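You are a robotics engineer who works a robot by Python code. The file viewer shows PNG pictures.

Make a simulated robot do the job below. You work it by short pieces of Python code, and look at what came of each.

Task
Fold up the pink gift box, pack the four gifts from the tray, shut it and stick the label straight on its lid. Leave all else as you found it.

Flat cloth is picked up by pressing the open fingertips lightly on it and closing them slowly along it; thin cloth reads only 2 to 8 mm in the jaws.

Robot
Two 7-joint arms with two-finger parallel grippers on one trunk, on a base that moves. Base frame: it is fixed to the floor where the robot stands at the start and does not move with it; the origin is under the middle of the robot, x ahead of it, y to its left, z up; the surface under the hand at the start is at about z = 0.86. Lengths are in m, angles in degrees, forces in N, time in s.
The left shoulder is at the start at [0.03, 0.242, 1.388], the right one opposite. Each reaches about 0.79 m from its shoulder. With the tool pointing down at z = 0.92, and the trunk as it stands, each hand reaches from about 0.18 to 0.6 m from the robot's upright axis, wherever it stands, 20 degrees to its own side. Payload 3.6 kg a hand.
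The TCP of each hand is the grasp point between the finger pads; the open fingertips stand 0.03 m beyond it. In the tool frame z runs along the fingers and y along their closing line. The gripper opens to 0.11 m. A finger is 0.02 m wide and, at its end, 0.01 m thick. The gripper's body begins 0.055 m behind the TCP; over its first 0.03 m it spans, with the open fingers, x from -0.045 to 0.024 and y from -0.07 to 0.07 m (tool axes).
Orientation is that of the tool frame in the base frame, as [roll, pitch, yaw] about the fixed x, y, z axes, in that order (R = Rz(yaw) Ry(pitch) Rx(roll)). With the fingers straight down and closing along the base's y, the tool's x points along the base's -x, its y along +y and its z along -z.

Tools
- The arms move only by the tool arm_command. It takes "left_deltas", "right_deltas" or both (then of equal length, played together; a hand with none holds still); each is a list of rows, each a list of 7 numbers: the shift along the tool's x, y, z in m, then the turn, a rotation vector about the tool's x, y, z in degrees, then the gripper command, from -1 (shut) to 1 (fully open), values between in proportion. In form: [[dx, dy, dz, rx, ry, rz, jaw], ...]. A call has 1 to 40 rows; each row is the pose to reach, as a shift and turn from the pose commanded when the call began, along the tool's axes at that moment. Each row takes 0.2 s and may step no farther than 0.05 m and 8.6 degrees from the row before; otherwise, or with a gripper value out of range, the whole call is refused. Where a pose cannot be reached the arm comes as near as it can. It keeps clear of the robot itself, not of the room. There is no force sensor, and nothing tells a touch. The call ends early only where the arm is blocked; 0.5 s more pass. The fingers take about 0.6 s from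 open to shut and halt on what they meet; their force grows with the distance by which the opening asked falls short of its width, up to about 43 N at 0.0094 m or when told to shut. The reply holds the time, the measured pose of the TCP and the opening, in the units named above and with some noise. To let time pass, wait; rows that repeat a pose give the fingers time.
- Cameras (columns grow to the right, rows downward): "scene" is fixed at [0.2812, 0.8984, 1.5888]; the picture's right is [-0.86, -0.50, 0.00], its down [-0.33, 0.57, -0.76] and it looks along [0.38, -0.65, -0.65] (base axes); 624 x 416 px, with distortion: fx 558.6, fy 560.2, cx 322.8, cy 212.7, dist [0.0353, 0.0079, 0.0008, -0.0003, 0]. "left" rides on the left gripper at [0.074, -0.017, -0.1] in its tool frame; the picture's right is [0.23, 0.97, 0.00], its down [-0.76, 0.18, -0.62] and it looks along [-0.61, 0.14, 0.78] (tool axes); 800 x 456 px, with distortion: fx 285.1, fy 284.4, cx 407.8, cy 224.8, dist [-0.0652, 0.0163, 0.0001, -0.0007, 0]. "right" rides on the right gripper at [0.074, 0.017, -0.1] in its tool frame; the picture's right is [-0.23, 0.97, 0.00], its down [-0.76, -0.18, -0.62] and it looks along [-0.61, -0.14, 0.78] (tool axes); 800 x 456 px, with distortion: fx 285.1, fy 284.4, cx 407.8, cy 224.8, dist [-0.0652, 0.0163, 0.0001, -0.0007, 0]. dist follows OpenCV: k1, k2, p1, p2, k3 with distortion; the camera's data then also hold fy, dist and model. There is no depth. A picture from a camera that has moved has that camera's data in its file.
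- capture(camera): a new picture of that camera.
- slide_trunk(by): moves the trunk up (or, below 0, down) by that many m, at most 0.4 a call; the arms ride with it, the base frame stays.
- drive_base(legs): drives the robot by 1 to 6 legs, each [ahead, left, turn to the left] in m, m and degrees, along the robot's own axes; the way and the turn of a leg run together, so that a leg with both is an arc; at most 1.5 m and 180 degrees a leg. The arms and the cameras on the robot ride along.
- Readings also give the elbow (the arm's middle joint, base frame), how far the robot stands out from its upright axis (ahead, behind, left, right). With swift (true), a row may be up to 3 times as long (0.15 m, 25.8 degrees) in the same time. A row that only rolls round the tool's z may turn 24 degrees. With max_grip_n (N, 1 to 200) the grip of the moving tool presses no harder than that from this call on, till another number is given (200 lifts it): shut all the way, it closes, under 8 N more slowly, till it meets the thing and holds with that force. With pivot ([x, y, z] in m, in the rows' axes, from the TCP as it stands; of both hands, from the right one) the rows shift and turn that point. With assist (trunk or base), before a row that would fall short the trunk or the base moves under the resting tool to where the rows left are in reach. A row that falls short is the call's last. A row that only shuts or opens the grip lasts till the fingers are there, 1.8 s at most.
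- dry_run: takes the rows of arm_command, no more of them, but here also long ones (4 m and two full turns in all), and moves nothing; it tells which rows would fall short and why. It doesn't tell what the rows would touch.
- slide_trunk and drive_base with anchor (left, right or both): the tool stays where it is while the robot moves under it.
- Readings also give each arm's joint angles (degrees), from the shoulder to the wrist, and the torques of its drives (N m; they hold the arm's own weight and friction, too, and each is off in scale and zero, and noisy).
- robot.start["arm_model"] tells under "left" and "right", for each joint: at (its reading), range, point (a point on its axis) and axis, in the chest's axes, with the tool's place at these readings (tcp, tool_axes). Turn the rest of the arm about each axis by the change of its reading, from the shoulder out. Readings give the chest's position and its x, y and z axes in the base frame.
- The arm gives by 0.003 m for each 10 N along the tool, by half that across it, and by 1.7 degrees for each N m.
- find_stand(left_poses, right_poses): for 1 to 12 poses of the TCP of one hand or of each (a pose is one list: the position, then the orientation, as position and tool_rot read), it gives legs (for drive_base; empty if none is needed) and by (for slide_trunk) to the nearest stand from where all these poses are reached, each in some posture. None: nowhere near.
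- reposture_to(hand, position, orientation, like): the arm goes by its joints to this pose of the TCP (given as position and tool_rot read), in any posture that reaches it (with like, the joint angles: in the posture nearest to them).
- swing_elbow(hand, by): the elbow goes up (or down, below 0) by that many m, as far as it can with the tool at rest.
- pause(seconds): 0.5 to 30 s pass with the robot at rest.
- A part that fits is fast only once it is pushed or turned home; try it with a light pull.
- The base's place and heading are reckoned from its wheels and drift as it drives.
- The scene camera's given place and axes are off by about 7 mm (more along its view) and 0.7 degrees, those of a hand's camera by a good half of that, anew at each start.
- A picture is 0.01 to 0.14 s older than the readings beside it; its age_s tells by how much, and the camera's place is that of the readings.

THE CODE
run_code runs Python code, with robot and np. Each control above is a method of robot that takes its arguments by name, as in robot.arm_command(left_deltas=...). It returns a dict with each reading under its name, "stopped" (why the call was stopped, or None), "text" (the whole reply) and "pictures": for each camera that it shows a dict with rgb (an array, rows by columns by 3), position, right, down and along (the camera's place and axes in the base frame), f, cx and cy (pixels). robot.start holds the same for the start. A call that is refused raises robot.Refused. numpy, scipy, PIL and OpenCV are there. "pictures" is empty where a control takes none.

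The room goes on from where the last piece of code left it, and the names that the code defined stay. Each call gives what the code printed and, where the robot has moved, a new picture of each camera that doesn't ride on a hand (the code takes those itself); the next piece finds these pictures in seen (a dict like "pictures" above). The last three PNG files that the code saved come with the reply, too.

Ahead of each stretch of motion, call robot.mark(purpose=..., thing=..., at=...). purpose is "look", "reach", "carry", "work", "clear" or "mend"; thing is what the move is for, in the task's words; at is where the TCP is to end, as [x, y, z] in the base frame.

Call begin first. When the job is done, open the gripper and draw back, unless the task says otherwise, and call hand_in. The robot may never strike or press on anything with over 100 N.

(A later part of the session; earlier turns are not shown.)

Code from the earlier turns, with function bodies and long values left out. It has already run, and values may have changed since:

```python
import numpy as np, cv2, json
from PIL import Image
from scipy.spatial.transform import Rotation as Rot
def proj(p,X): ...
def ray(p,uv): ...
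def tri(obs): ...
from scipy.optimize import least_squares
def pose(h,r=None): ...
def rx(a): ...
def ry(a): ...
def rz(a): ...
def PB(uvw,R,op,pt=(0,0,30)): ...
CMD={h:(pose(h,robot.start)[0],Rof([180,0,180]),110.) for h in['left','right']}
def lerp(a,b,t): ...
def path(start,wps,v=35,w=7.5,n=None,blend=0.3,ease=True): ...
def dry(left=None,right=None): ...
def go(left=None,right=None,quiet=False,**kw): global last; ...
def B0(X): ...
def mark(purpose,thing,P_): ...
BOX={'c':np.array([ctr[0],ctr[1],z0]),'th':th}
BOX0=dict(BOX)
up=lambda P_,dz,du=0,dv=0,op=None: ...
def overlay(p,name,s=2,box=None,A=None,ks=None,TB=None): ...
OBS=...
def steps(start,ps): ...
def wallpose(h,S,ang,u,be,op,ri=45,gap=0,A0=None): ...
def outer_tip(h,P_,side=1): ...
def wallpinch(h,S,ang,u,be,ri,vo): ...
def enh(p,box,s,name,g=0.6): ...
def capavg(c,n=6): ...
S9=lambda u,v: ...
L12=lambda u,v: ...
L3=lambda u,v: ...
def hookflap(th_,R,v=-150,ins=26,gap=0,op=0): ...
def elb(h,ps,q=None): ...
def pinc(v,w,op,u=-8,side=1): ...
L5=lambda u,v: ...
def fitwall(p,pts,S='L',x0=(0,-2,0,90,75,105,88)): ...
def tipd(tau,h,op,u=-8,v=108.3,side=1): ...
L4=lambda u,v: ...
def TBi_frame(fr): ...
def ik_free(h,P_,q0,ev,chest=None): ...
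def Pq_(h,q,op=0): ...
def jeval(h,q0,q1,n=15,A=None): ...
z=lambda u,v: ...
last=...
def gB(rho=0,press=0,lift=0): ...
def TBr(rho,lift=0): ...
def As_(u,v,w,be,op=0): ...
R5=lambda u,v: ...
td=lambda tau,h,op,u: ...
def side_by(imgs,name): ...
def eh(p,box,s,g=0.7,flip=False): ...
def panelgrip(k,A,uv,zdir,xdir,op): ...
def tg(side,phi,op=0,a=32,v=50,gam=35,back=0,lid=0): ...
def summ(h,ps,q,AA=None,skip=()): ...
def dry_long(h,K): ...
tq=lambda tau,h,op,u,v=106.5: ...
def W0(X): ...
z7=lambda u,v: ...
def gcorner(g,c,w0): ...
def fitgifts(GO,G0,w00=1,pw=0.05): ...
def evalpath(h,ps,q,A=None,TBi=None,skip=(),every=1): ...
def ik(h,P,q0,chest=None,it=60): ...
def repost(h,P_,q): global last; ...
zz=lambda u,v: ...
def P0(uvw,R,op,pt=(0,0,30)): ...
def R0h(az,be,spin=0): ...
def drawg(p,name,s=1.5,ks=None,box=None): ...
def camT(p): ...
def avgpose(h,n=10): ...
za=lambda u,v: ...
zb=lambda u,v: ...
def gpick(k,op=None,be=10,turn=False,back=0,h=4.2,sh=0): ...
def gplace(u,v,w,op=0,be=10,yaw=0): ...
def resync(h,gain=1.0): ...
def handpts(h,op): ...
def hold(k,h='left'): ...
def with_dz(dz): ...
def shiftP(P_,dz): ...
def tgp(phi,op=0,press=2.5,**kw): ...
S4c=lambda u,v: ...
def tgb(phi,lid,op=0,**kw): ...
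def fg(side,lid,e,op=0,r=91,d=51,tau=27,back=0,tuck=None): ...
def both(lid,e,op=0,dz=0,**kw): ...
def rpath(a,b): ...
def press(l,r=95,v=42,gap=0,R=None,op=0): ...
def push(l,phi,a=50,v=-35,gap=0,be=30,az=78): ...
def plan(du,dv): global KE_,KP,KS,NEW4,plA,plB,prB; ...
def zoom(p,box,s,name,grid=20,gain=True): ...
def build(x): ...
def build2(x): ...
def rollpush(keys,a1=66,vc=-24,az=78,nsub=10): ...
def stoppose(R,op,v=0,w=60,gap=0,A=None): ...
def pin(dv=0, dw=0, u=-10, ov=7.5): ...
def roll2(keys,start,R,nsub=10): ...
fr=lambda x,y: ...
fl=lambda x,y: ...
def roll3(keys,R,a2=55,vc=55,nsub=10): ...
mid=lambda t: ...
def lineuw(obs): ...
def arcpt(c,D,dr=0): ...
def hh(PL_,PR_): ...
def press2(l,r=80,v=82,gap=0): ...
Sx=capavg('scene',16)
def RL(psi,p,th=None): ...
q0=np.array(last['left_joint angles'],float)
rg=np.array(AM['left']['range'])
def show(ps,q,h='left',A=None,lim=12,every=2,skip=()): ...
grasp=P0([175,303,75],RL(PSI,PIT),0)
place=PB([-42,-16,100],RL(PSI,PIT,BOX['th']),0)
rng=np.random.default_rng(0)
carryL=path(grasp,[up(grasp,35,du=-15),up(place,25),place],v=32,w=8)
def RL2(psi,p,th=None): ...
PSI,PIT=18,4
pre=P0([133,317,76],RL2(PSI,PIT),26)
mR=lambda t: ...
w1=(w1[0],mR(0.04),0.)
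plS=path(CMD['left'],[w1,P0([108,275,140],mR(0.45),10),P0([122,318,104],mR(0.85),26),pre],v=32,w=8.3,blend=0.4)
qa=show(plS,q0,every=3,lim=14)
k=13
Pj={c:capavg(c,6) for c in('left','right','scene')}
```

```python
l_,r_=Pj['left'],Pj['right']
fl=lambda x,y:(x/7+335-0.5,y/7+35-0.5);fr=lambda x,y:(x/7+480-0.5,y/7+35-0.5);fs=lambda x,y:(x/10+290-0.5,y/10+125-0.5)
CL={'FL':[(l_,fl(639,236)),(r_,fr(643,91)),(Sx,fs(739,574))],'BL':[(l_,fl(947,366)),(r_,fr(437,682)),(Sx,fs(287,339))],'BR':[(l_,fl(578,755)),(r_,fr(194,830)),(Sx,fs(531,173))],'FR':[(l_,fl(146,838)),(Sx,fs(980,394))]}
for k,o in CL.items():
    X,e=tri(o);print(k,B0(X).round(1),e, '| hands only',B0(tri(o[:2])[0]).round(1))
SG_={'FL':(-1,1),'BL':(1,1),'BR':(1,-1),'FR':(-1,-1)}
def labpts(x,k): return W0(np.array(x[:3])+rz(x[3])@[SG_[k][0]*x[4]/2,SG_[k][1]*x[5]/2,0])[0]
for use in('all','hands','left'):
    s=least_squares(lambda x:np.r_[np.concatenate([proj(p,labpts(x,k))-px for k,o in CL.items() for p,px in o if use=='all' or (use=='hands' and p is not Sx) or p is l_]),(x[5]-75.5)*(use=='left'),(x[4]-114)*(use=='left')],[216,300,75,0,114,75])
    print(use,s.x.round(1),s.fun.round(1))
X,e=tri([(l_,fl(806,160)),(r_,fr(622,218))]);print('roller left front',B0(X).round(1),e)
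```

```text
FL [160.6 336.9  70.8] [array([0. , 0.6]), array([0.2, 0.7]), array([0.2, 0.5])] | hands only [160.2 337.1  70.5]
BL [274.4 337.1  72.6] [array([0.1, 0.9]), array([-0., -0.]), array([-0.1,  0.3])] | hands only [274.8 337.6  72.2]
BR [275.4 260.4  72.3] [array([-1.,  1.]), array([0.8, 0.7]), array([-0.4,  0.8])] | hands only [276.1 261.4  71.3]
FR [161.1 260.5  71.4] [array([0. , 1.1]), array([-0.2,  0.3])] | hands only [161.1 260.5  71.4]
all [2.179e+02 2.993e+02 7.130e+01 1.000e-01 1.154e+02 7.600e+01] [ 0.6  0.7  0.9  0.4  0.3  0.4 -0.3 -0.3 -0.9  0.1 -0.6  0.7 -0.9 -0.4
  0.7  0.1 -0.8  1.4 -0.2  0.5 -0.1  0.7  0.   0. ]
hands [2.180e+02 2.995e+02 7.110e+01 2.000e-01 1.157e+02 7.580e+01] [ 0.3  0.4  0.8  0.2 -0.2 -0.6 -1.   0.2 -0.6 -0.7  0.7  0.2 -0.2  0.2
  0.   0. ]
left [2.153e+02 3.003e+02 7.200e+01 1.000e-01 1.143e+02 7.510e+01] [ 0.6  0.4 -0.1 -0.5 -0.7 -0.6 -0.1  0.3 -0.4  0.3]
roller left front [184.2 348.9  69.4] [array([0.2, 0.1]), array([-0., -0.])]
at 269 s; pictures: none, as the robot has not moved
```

```python
OBS['label']=((159,276),(261,338),(70,73));OBS['disp']=((183,304),(240,360),(0,72))
PSI,PIT=20,5
RG=RL2(PSI,PIT)
pre=P0([148,313,72.5],RG,24)
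mR=lambda t:lerp((np.zeros(3),CMD['left'][1],0),(np.zeros(3),RG,0),t)[1]
plT=path(CMD['left'],[P0([128,317,96],mR(0.65),24),pre],v=30,w=8.3,blend=0.45)
show(plT,np.array(last['left_joint angles'],float),every=1,lim=14);print(steps(CMD['left'],plT).round(1).tolist());print(dry(left=plT))
go(left=plT)
Pk={c:capavg(c,6) for c in('left','right','scene')}
Image.fromarray(Pk['left']['rgb']).resize((1440,821),Image.BICUBIC).save('a.png');zoom(Pk['left'],(330,20,500,220),5.5,'b.png',grid=10);zoom(Pk['scene'],(300,110,540,280),5,'c.png')
```

```text
0 [120. 305. 114.] e0 dq4 m22j3 [  72.   27. -125.   90.    7.  -71.   82.] el [-145.  521.  414.] wr [-76. 324. 214.] {}
1 [123. 309. 109.] e0 dq8 m19j3 [  71.   26. -128.   87.   -2.  -71.   83.] el [-148.  520.  405.] wr [-79. 335. 192.] {}
2 [125. 312. 103.] e0 dq8 m17j3 [  69.   25. -130.   83.   -9.  -72.   85.] el [-151.  517.  396.] wr [-81. 348. 171.] {}
3 [129. 315.  97.] e0 dq7 m15j3 [  67.   24. -132.   78.  -17.  -72.   87.] el [-154.  511.  385.] wr [-80. 361. 149.] {}
4 [135. 316.  88.] e0 dq8 m13j3 [  64.   22. -134.   70.  -24.  -73.   90.] el [-157.  500.  372.] wr [-74. 373. 126.] {}
5 [144. 314.  77.] e0 dq11 m11j3 [  61.   18. -136.   59.  -30.  -73.   95.] el [-162.  482.  354.] wr [-63. 384. 100.] {'body:tray': 0}
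6 [148. 313.  73.] e0 dq5 m10j3 [  59.   17. -137.   54.  -33.  -73.   97.] el [-166.  473.  346.] wr [-58. 388.  91.] {'f+:label': 13, 'f-:label': 13, 'body:table': 11, 'body:tray': -6}
[[5.1, 4.0], [9.3, 7.3], [9.4, 7.3], [10.1, 7.3], [12.4, 7.3], [16.2, 7.3], [6.6, 2.9]]
every row is in reach
left: tip [ 58.2 174.8  72. ] err(mm,box) [ 1.2  0.9 -0.6] rot err [ 0.41 -0.31 -0.28] open 23.5/24.0 elbow0 [-179.  487.  338.]
   q [56.0, 20.1, -126.8, 54.4, -42.9, -68.0, 91.6] tq [12.94, 3.45, 4.86, -0.85, -0.2, -0.81, -0.25]
at 271 s; pictures: scene, a.png, b.png, c.png
```

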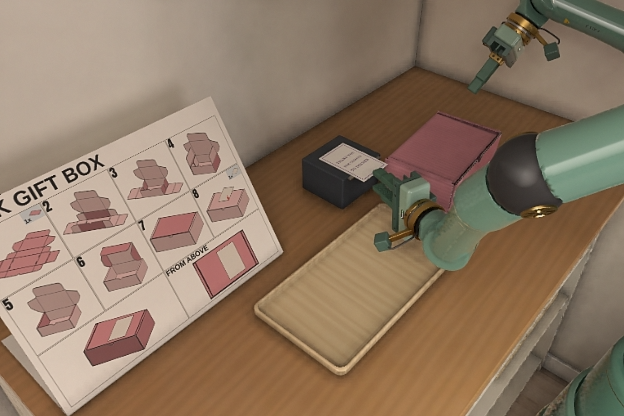

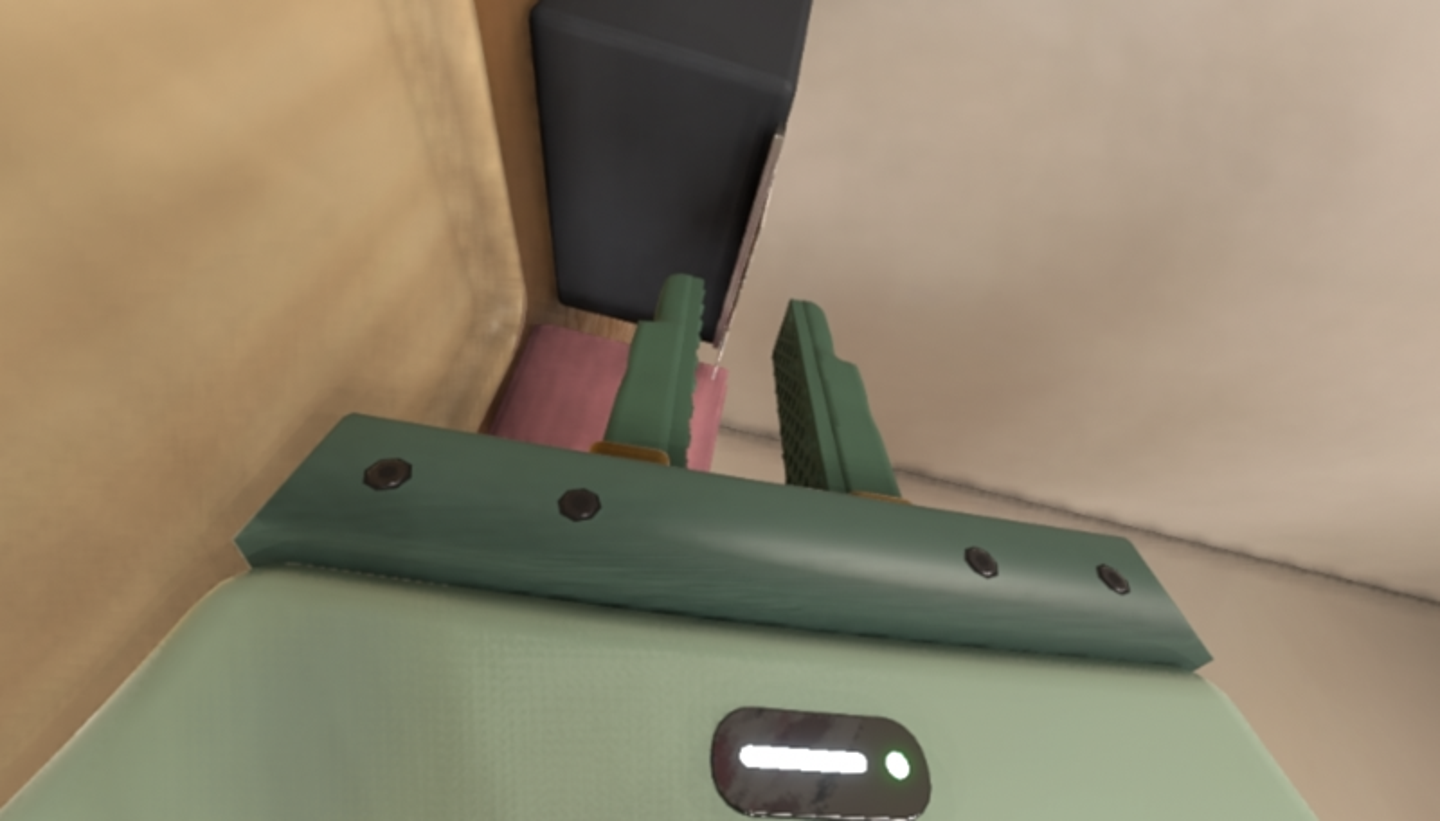

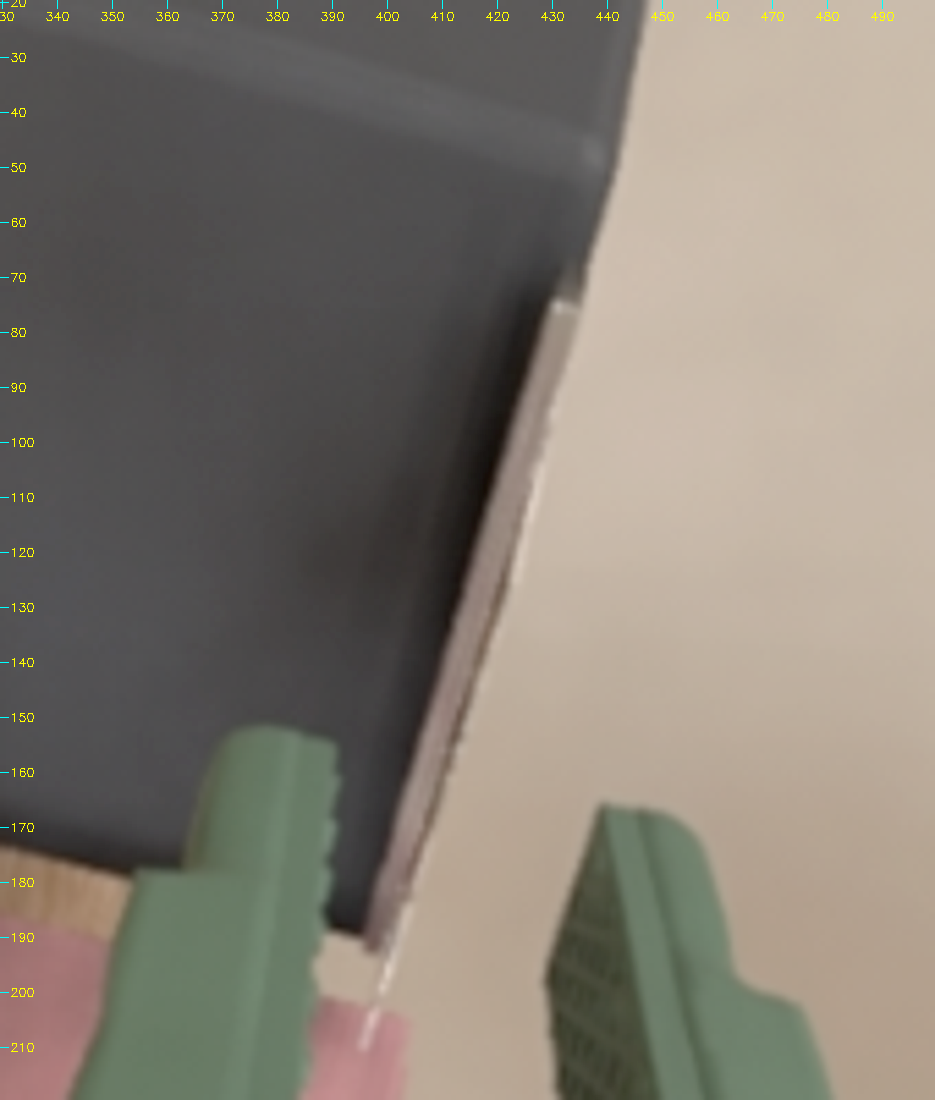

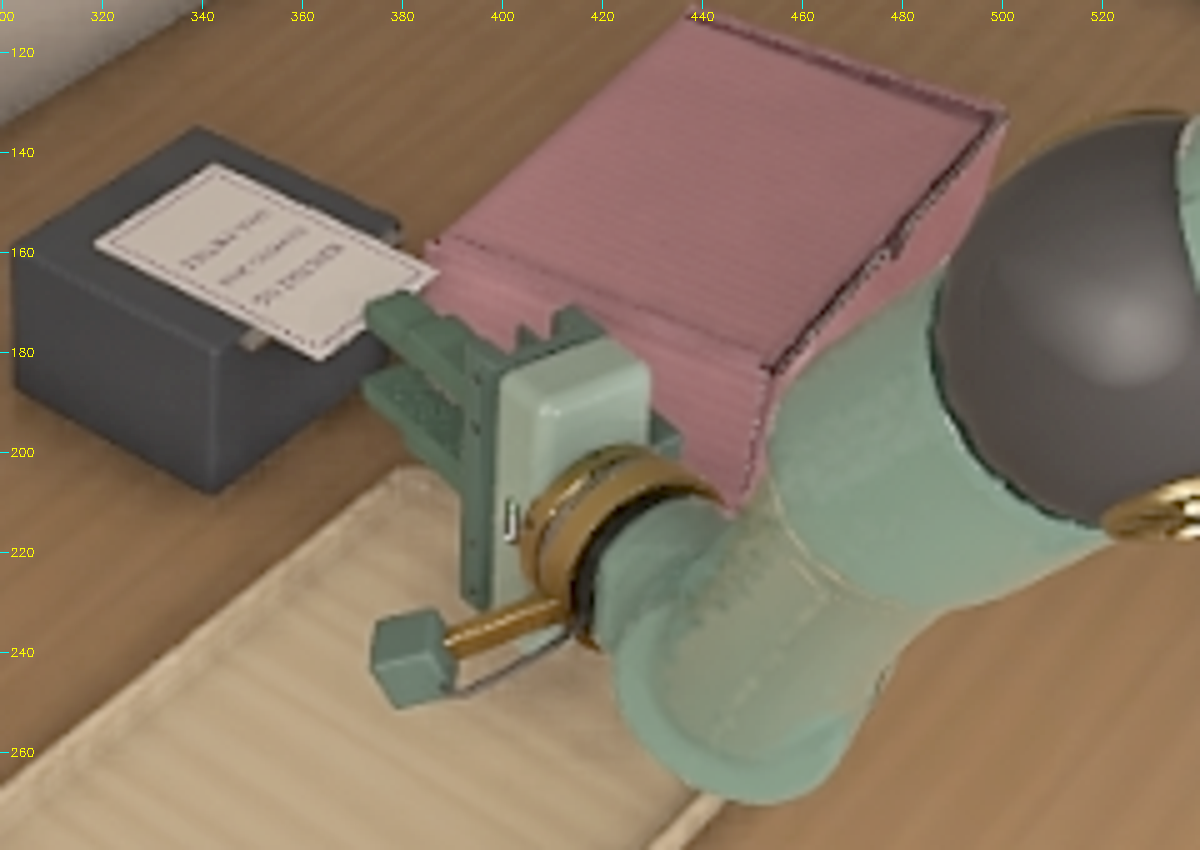

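```python
p=Pk['left'];o=B0(p['position']);Rb0=rz(np.degrees(BOX0['th']))
for px in((427.5,103),(413,152),(395.5,211)):
    d=ray(p,np.array([px],float))[0]@Rb0;print(px,(o+d*(160-o[0])/d[0]).round(1))
print('cam',o.round(1))
t,R=pose('left')
for pt in((10,-11.75,30),(10,11.75,30),(-10,11.75,30)):
    X=t+R@(np.array(pt)/1000);print(pt,B0(X).round(1),proj(p,X).round(1))
for k,px in(('FL',(427.5,103)),('FR',(395.5,211))):
    X,e=tri(CL[k]+[(p,px)]);print(k,B0(X).round(1),e)
```

```text
(427.5, 103) [160.  350.9  70.3]
(413, 152) [160.  321.1  70.7]
(395.5, 211) [160.  265.2  71.4]
cam [ 49.9 424.6  63.2]
(10, -11.75, 30) [151.5 323.3  60.1] [390.6 154.9]
(10, 11.75, 30) [153.5 323.2  83.5] [436.6 164.9]
(-10, 11.75, 30) [146.6 304.4  83.9] [425.9 197.4]
FL [162.7 340.1  70.5] [array([ 4.5, -3.8]), array([0.7, 1.8]), array([-1.8,  1. ]), array([-5. , 16.1])]
FR [161.9 260.6  71.4] [array([0.6, 0.9]), array([-0.6,  0.2]), array([-0.8,  1.4])]
at 271 s; pictures: none, as the robot has not moved
```

```python
G=P0([173.3,302.8,71.2],RG,14)
plU=[lerp(CMD['left'],G,0.6),G,(G[0],G[1],0.)]
mark('reach','label on the dispenser',G)
go(left=plU)
Pl2={c:capavg(c,6) for c in('left','right','scene')}
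t,R=pose('left');print(B0(t+R@[0,0,.03]).round(1));TG=(t.copy(),R.copy())
zoom(Pl2['left'],(330,20,500,260),4.5,'a.png',grid=10);zoom(Pl2['right'],(480,0,640,175),6,'b.png',grid=10);zoom(Pl2['scene'],(295,125,425,215),9,'c.png')
```

```text
left: tip [ 80.2 161.4  74.2] err(mm,box) [-1.1  0.2  2.6] rot err [ 0.11 -0.72 -0.07] open 0.1/0.0 elbow0 [-176.  460.  329.]
   q [54.4, 15.8, -124.0, 44.9, -47.4, -62.9, 94.1] tq [10.79, 3.12, 3.61, -1.26, 0.14, 0.12, -0.16]
[172.3 302.8  74.2]
at 273 s; pictures: scene, a.png, b.png, c.png
```

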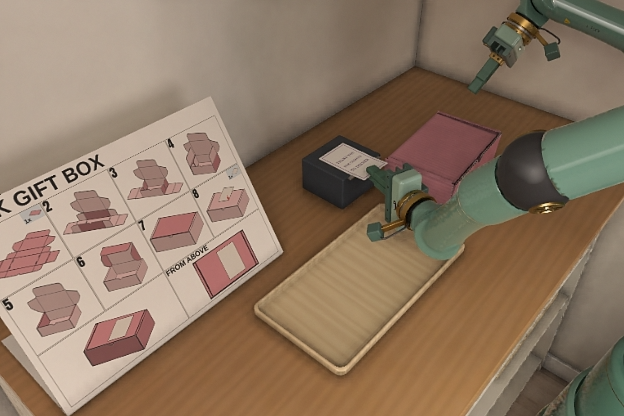

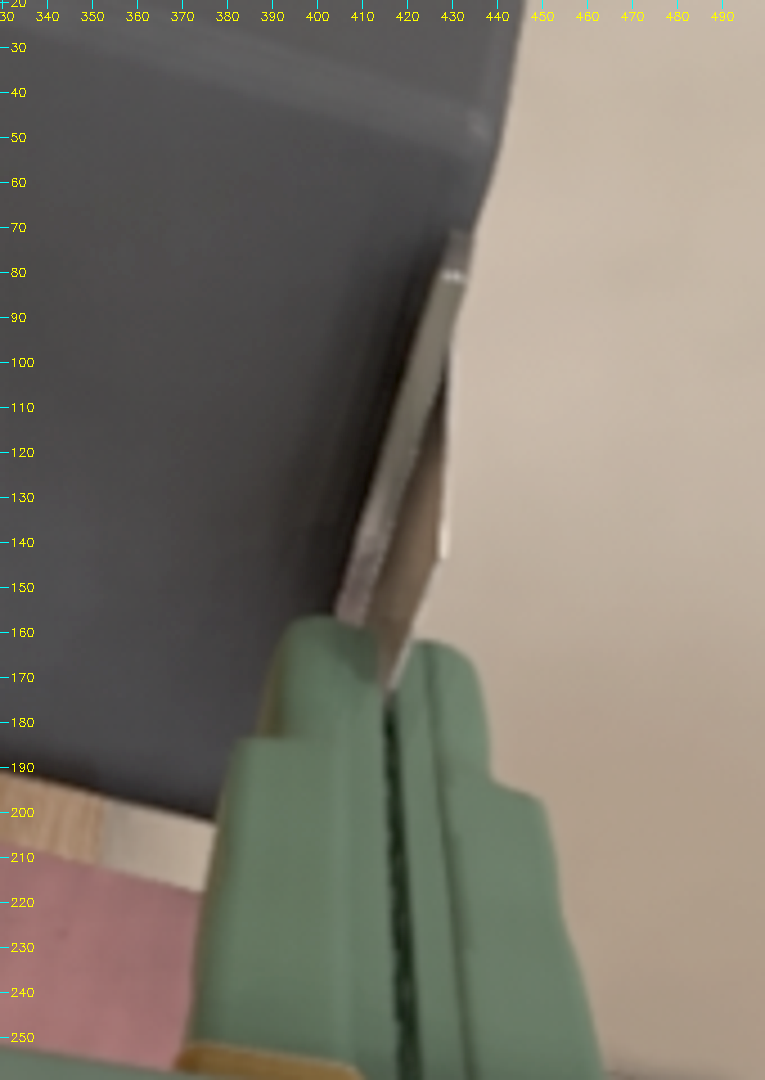

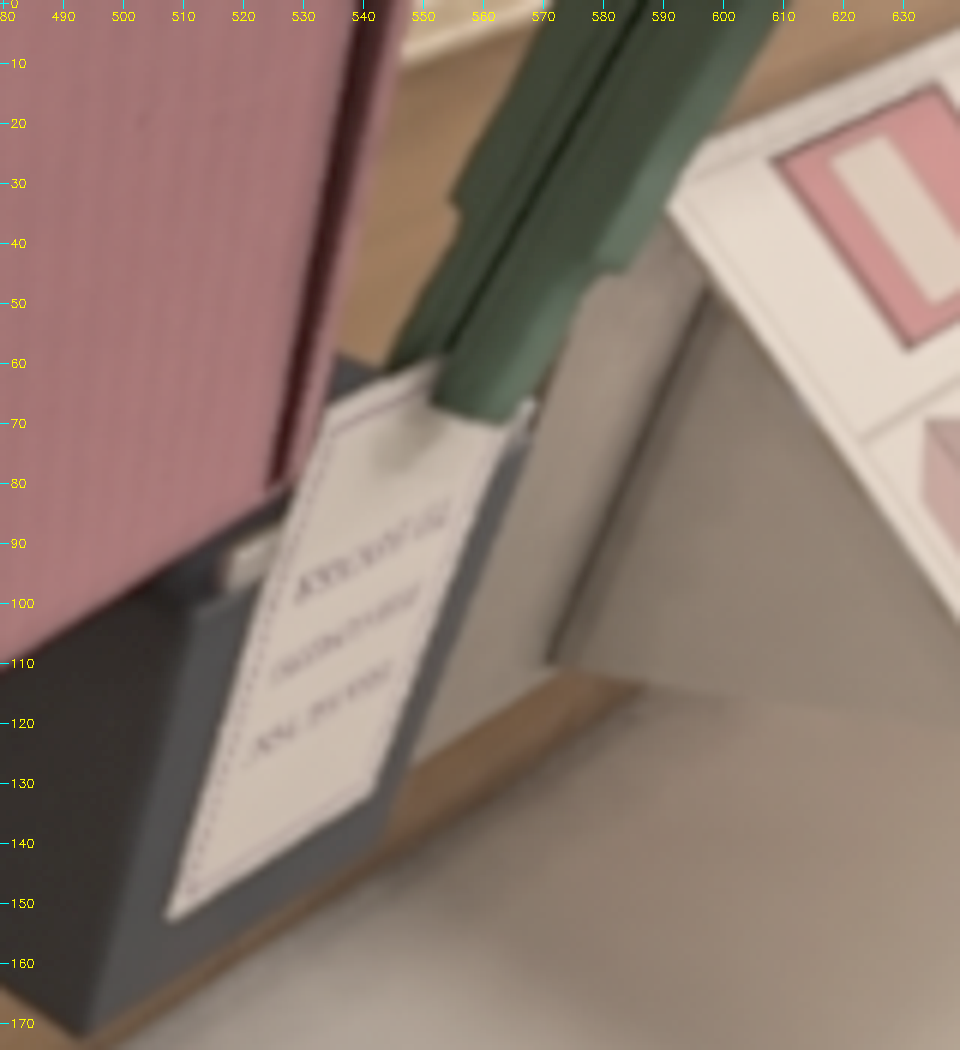

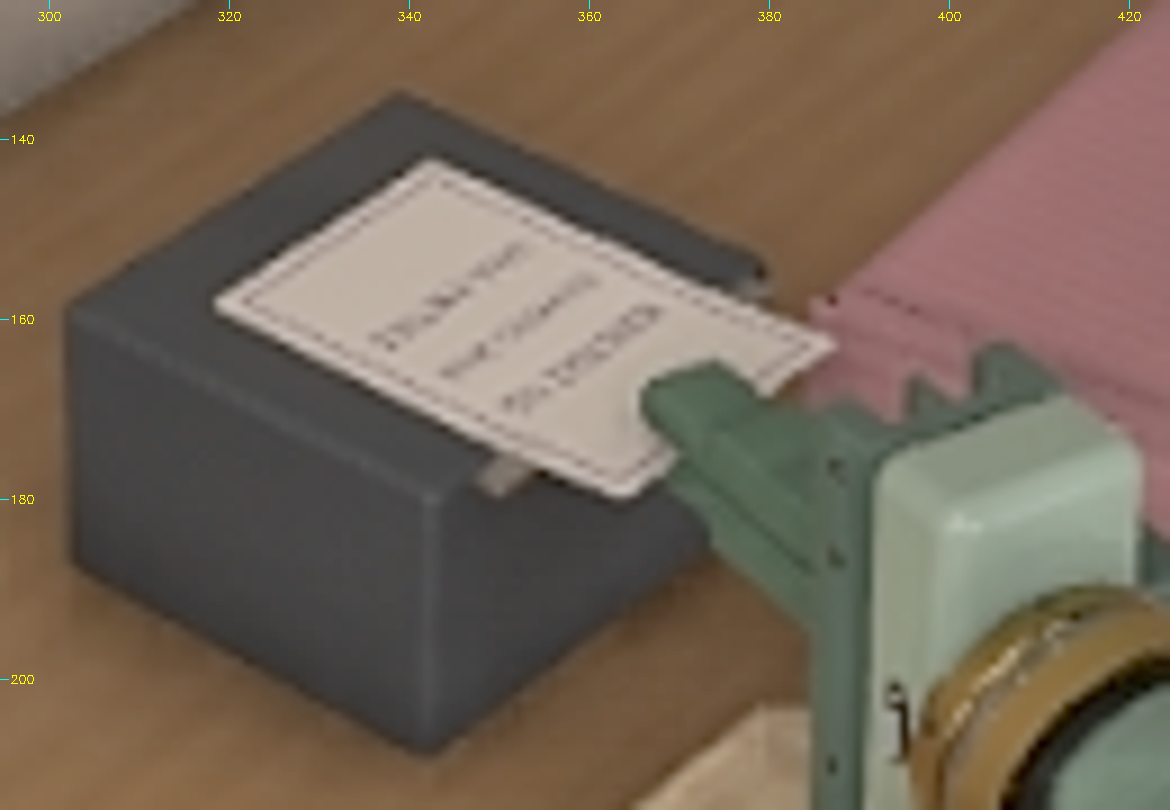

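```python
G=CMD['left']
lift=[P0([172,303,79],RG,0),P0([167,304,92],RG,0),P0([155,304,108],RG,0)]
mark('carry','label',PB([-42,-16,100],RG,0))
go(left=lift)
Pm={c:capavg(c,6) for c in('left','right','scene')}
zoom(Pm['left'],(300,0,520,260),4,'a.png',grid=10);zoom(Pm['right'],(480,0,660,175),6,'b.png',grid=10);zoom(Pm['scene'],(295,115,425,215),9,'c.png')
```

```text
left: tip [ 63.9 164.4 107.8] err(mm,box) [ 0.8  0.1 -0.2] rot err [ 0.41 -0.09 -0.19] open 0.0/0.0 elbow0 [-170.  510.  358.]
   q [59.5, 24.6, -121.7, 64.8, -42.3, -64.8, 82.3] tq [12.53, 3.02, 5.32, -0.29, -0.42, -0.72, -0.16]
at 274 s; pictures: scene, a.png, b.png, c.png
```

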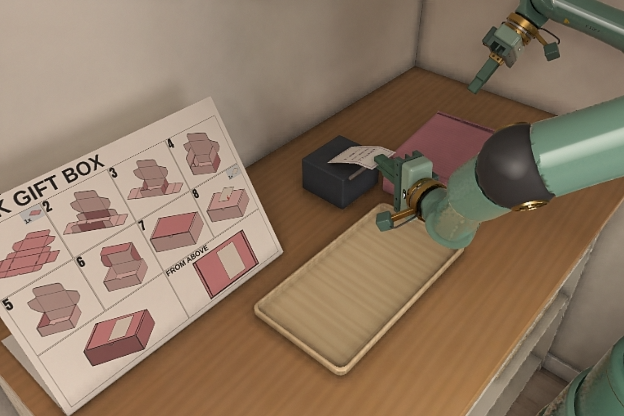

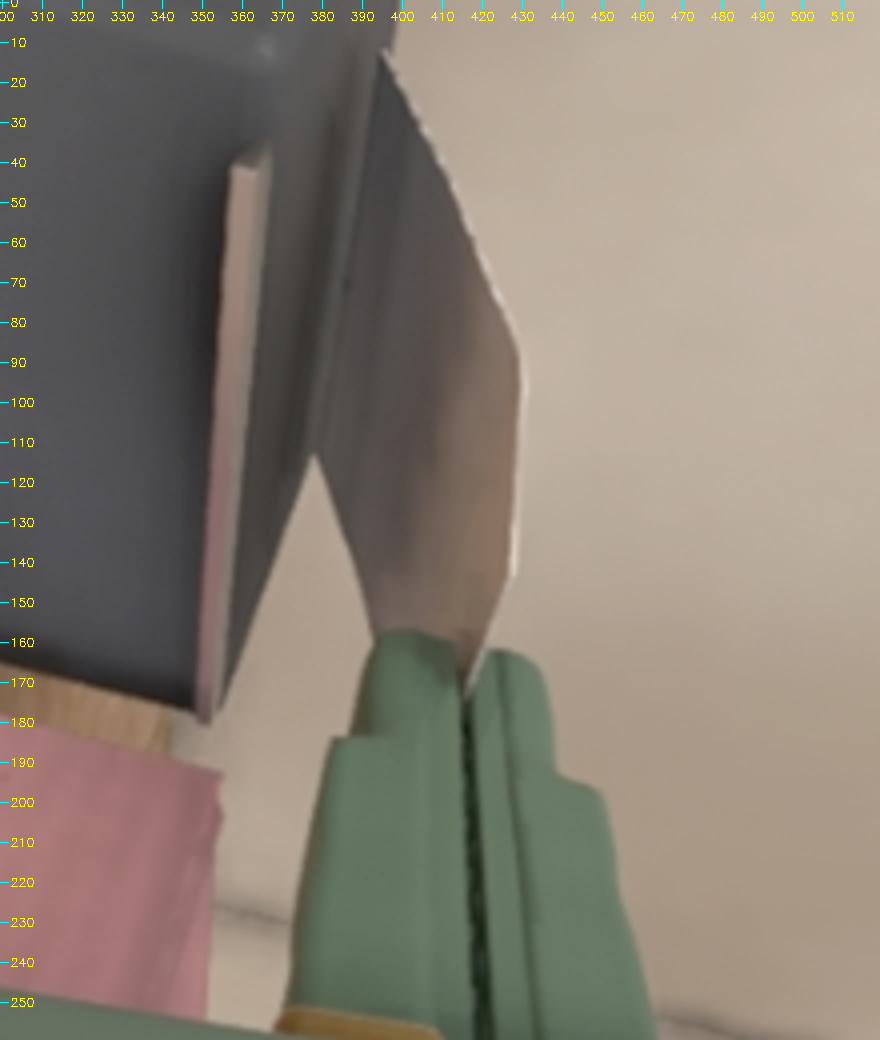

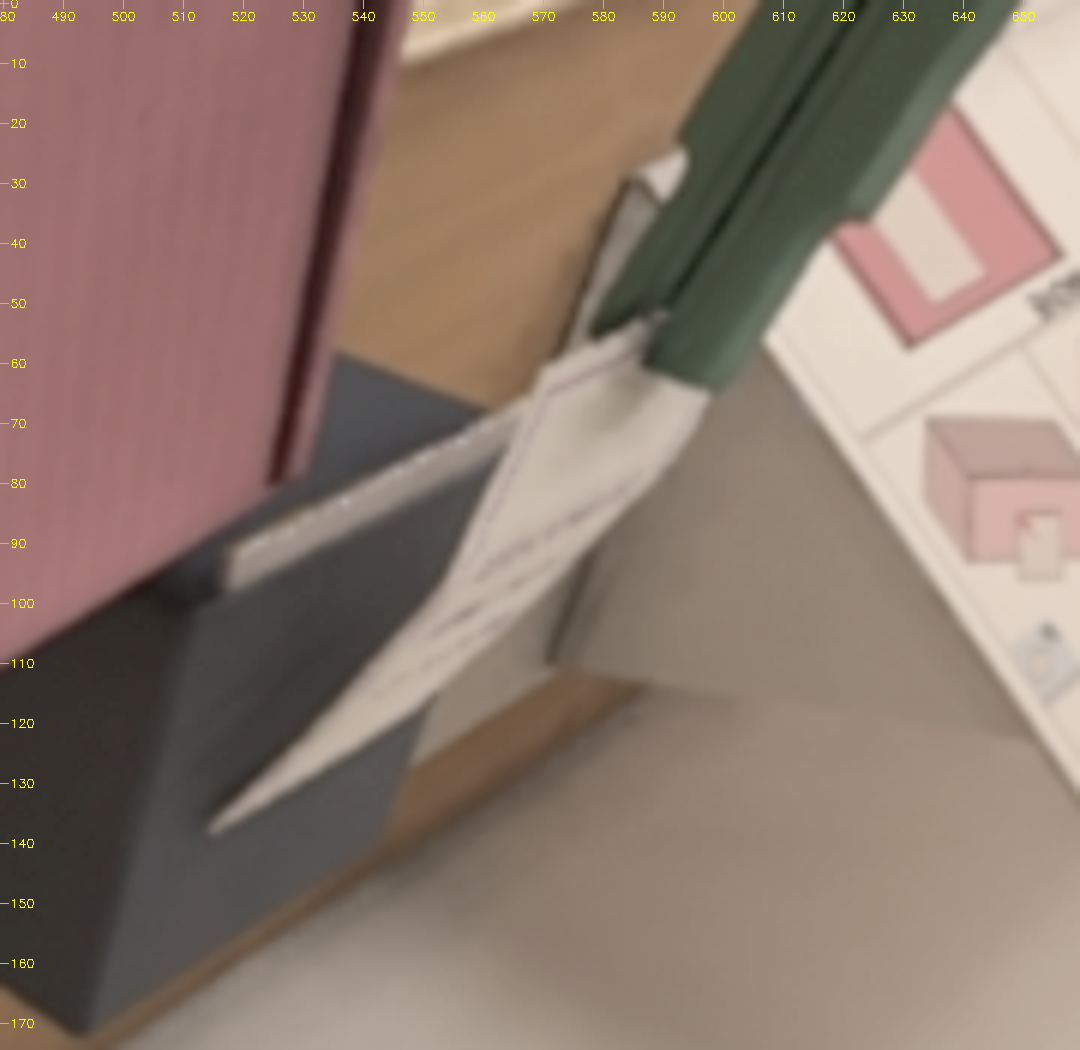

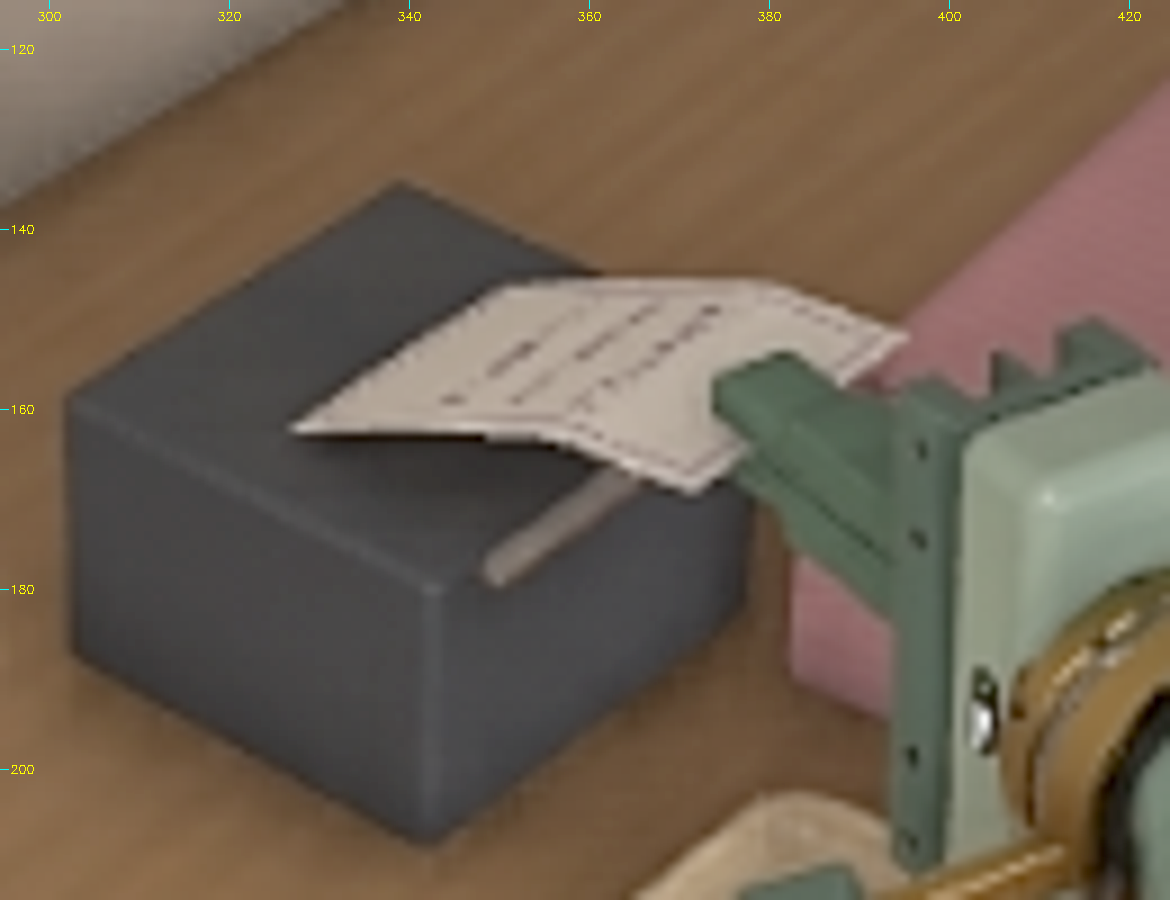

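```python
go(left=[P0([147,303,128],RG,0),P0([135,298,146],RG,0)])
Pn2={c:capavg(c,6) for c in('left','right','scene')}
zoom(Pn2['left'],(280,0,500,260),4,'a.png',grid=10);zoom(Pn2['right'],(500,0,700,175),6,'b.png',grid=10);zoom(Pn2['scene'],(310,105,440,205),9,'c.png',grid=10)
```

```text
left: tip [ 42.8 160.2 146.1] err(mm,box) [ 0.2 -0.2  0.2] rot err [ 0.45  0.   -0.19] open 0.0/0.0 elbow0 [-170.  536.  382.]
   q [63.8, 30.6, -121.4, 80.3, -36.4, -68.0, 73.4] tq [12.27, 3.07, 5.48, -0.01, -0.57, -0.75, -0.19]
at 274 s; pictures: scene, a.png, b.png, c.png
```

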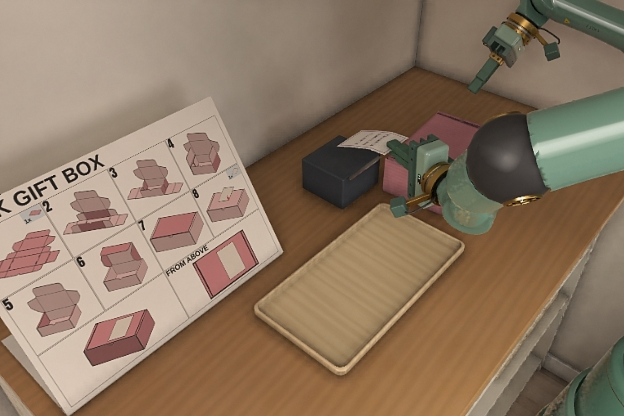

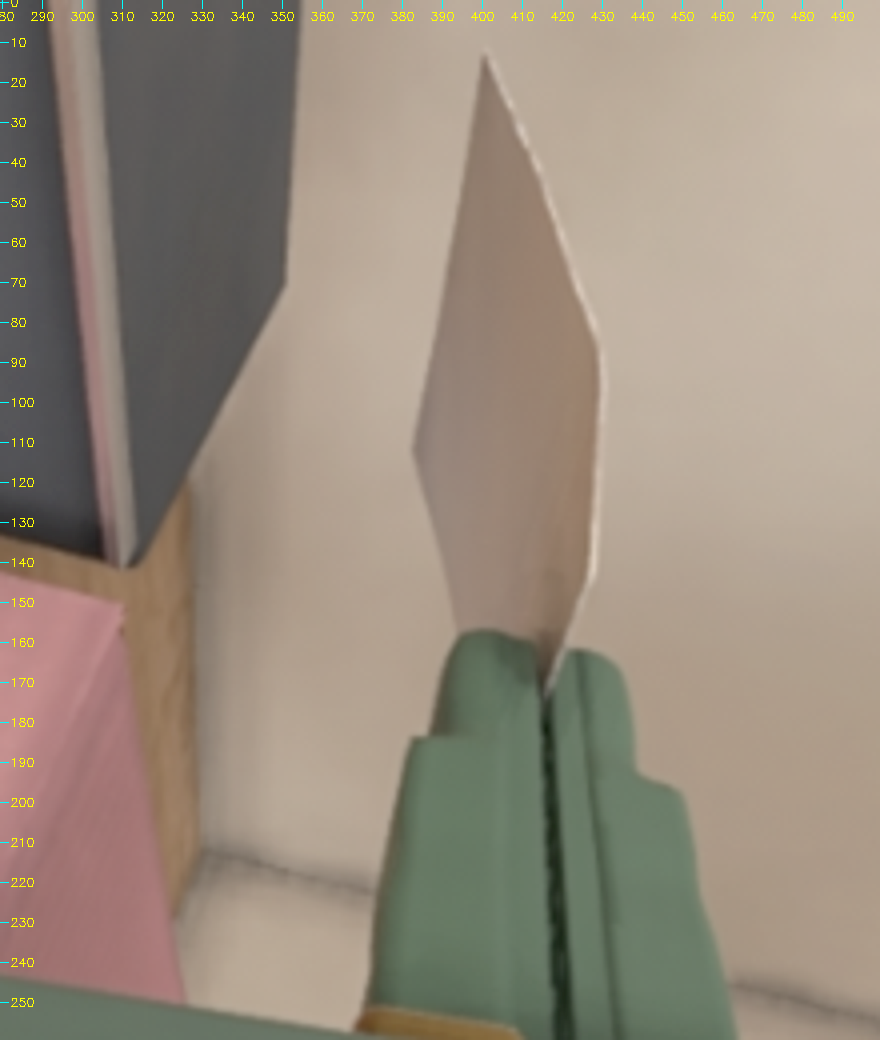

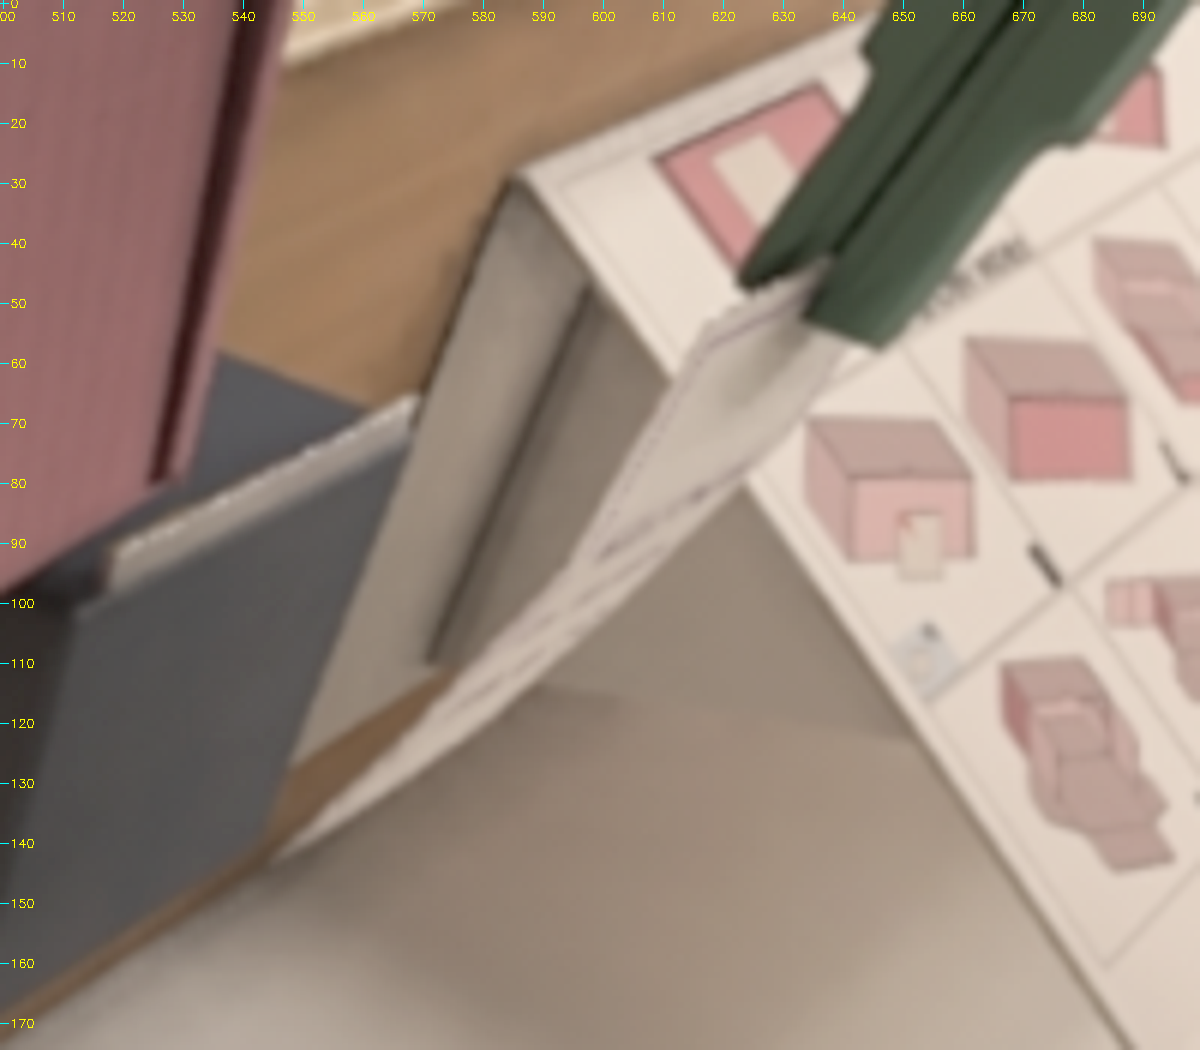

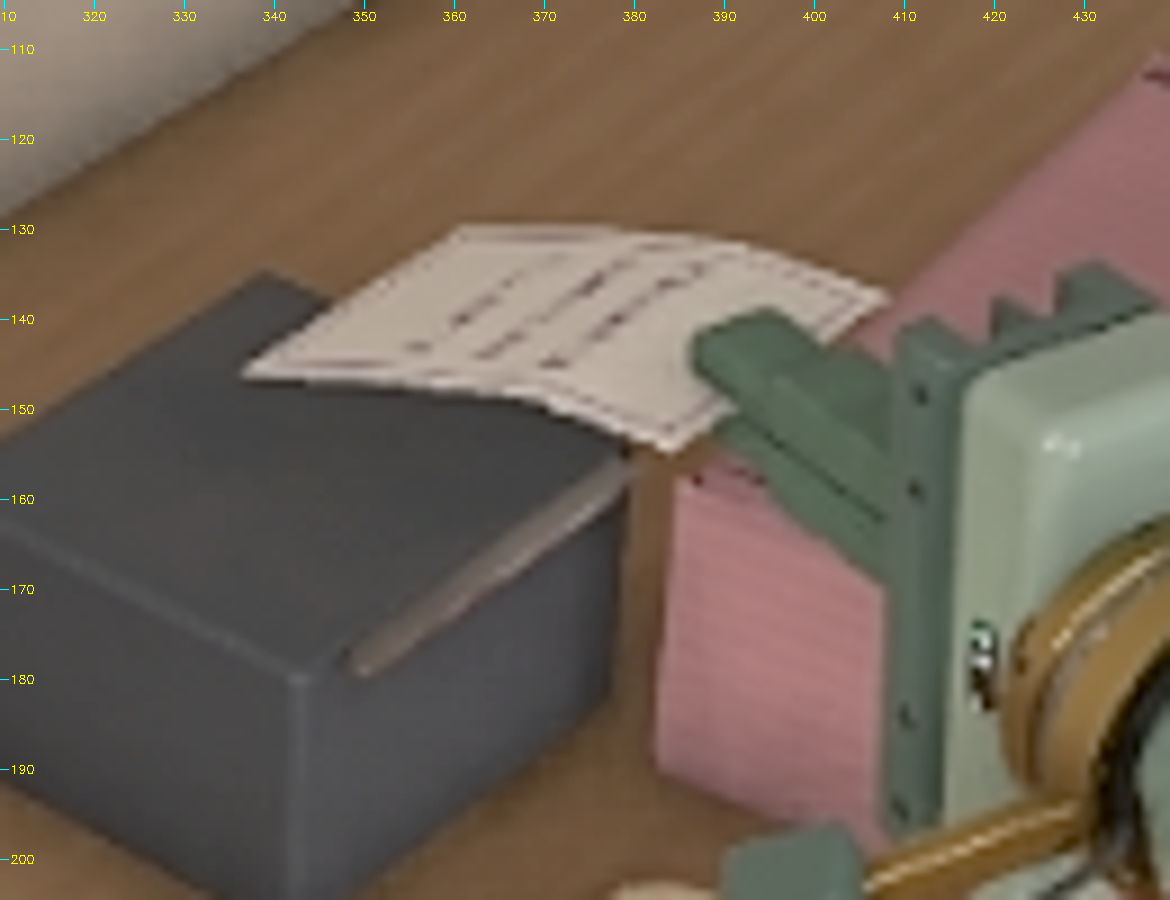

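```python
def labmodel(x,s,side):
    "point at arc length s (0..115) and side (+1 left) in B0; x: front centre uvw, yaw, three pitches, roll"
    L=115/3;p=np.zeros(3)
    for i in range(3):
        d=np.clip(s-i*L,0,L);a=np.radians(x[4+i]);p+=d*np.array([np.cos(a),0,-np.sin(a)])
    return np.array(x[:3])+rz(x[3])@rx(x[7])@(p+[0,side*38,0])
l_,s_,r_=Pn2['left'],Pn2['scene'],Pn2['right']
f4=lambda x,y:(x/4+280-0.5,y/4-0.5);f9=lambda x,y:(x/9+310-0.5,y/9+105-0.5);f6=lambda x,y:(x/6+500-0.5,y/6-0.5)
O=[(l_,115,1,f4(486,51)),(l_,115,-1,f4(411,450)),(l_,0,1,f4(592,580)),(l_,38.3,1,f4(604,358)),(s_,115,1,f9(238,376)),(s_,115,-1,f9(460,224)),(s_,0,-1,f9(890,297)),(s_,0,1,f9(670,452)),(r_,0,-1,f6(705,322))]
s=least_squares(lambda x:np.concatenate([proj(p,W0(labmodel(x,a,b))[0])-px for p,a,b,px in O]),[122,295,147,0,5,21,25,0]);print(s.x.round(1),s.fun.round(1));XL=s.x
t,R=pose('left');print('tip',B0(t+R@[0,0,.03]).round(1),'far',labmodel(XL,115,0).round(1))
print('hand rot now vs at the grasp',np.degrees(Rot.from_matrix(R@TG[1].T).as_rotvec()@Rb0).round(2))
zoom(Pk['scene'],(375,100,515,220),9,'a.png',grid=10);zoom(Pn2['right'],(220,0,570,210),4,'b.png',grid=10)
```

```text
[ 1.245e+02  2.938e+02  1.471e+02 -2.000e-01  4.600e+00  1.620e+01
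  2.510e+01  1.500e+00] [ 0.7 -0.2 -0.7  0.4 -0.7 -0.1 -0.1  0.3 -0.3 -0.5 -0.3  1.2 -0.2  0.
 -0.2 -0.5  1.   0.6]
tip [135.2 297.8 146.1] far [234.2 294.2 117.1]
hand rot now vs at the grasp [ 0.27  0.75 -0.12]
at 274 s; pictures: a.png, b.png
```

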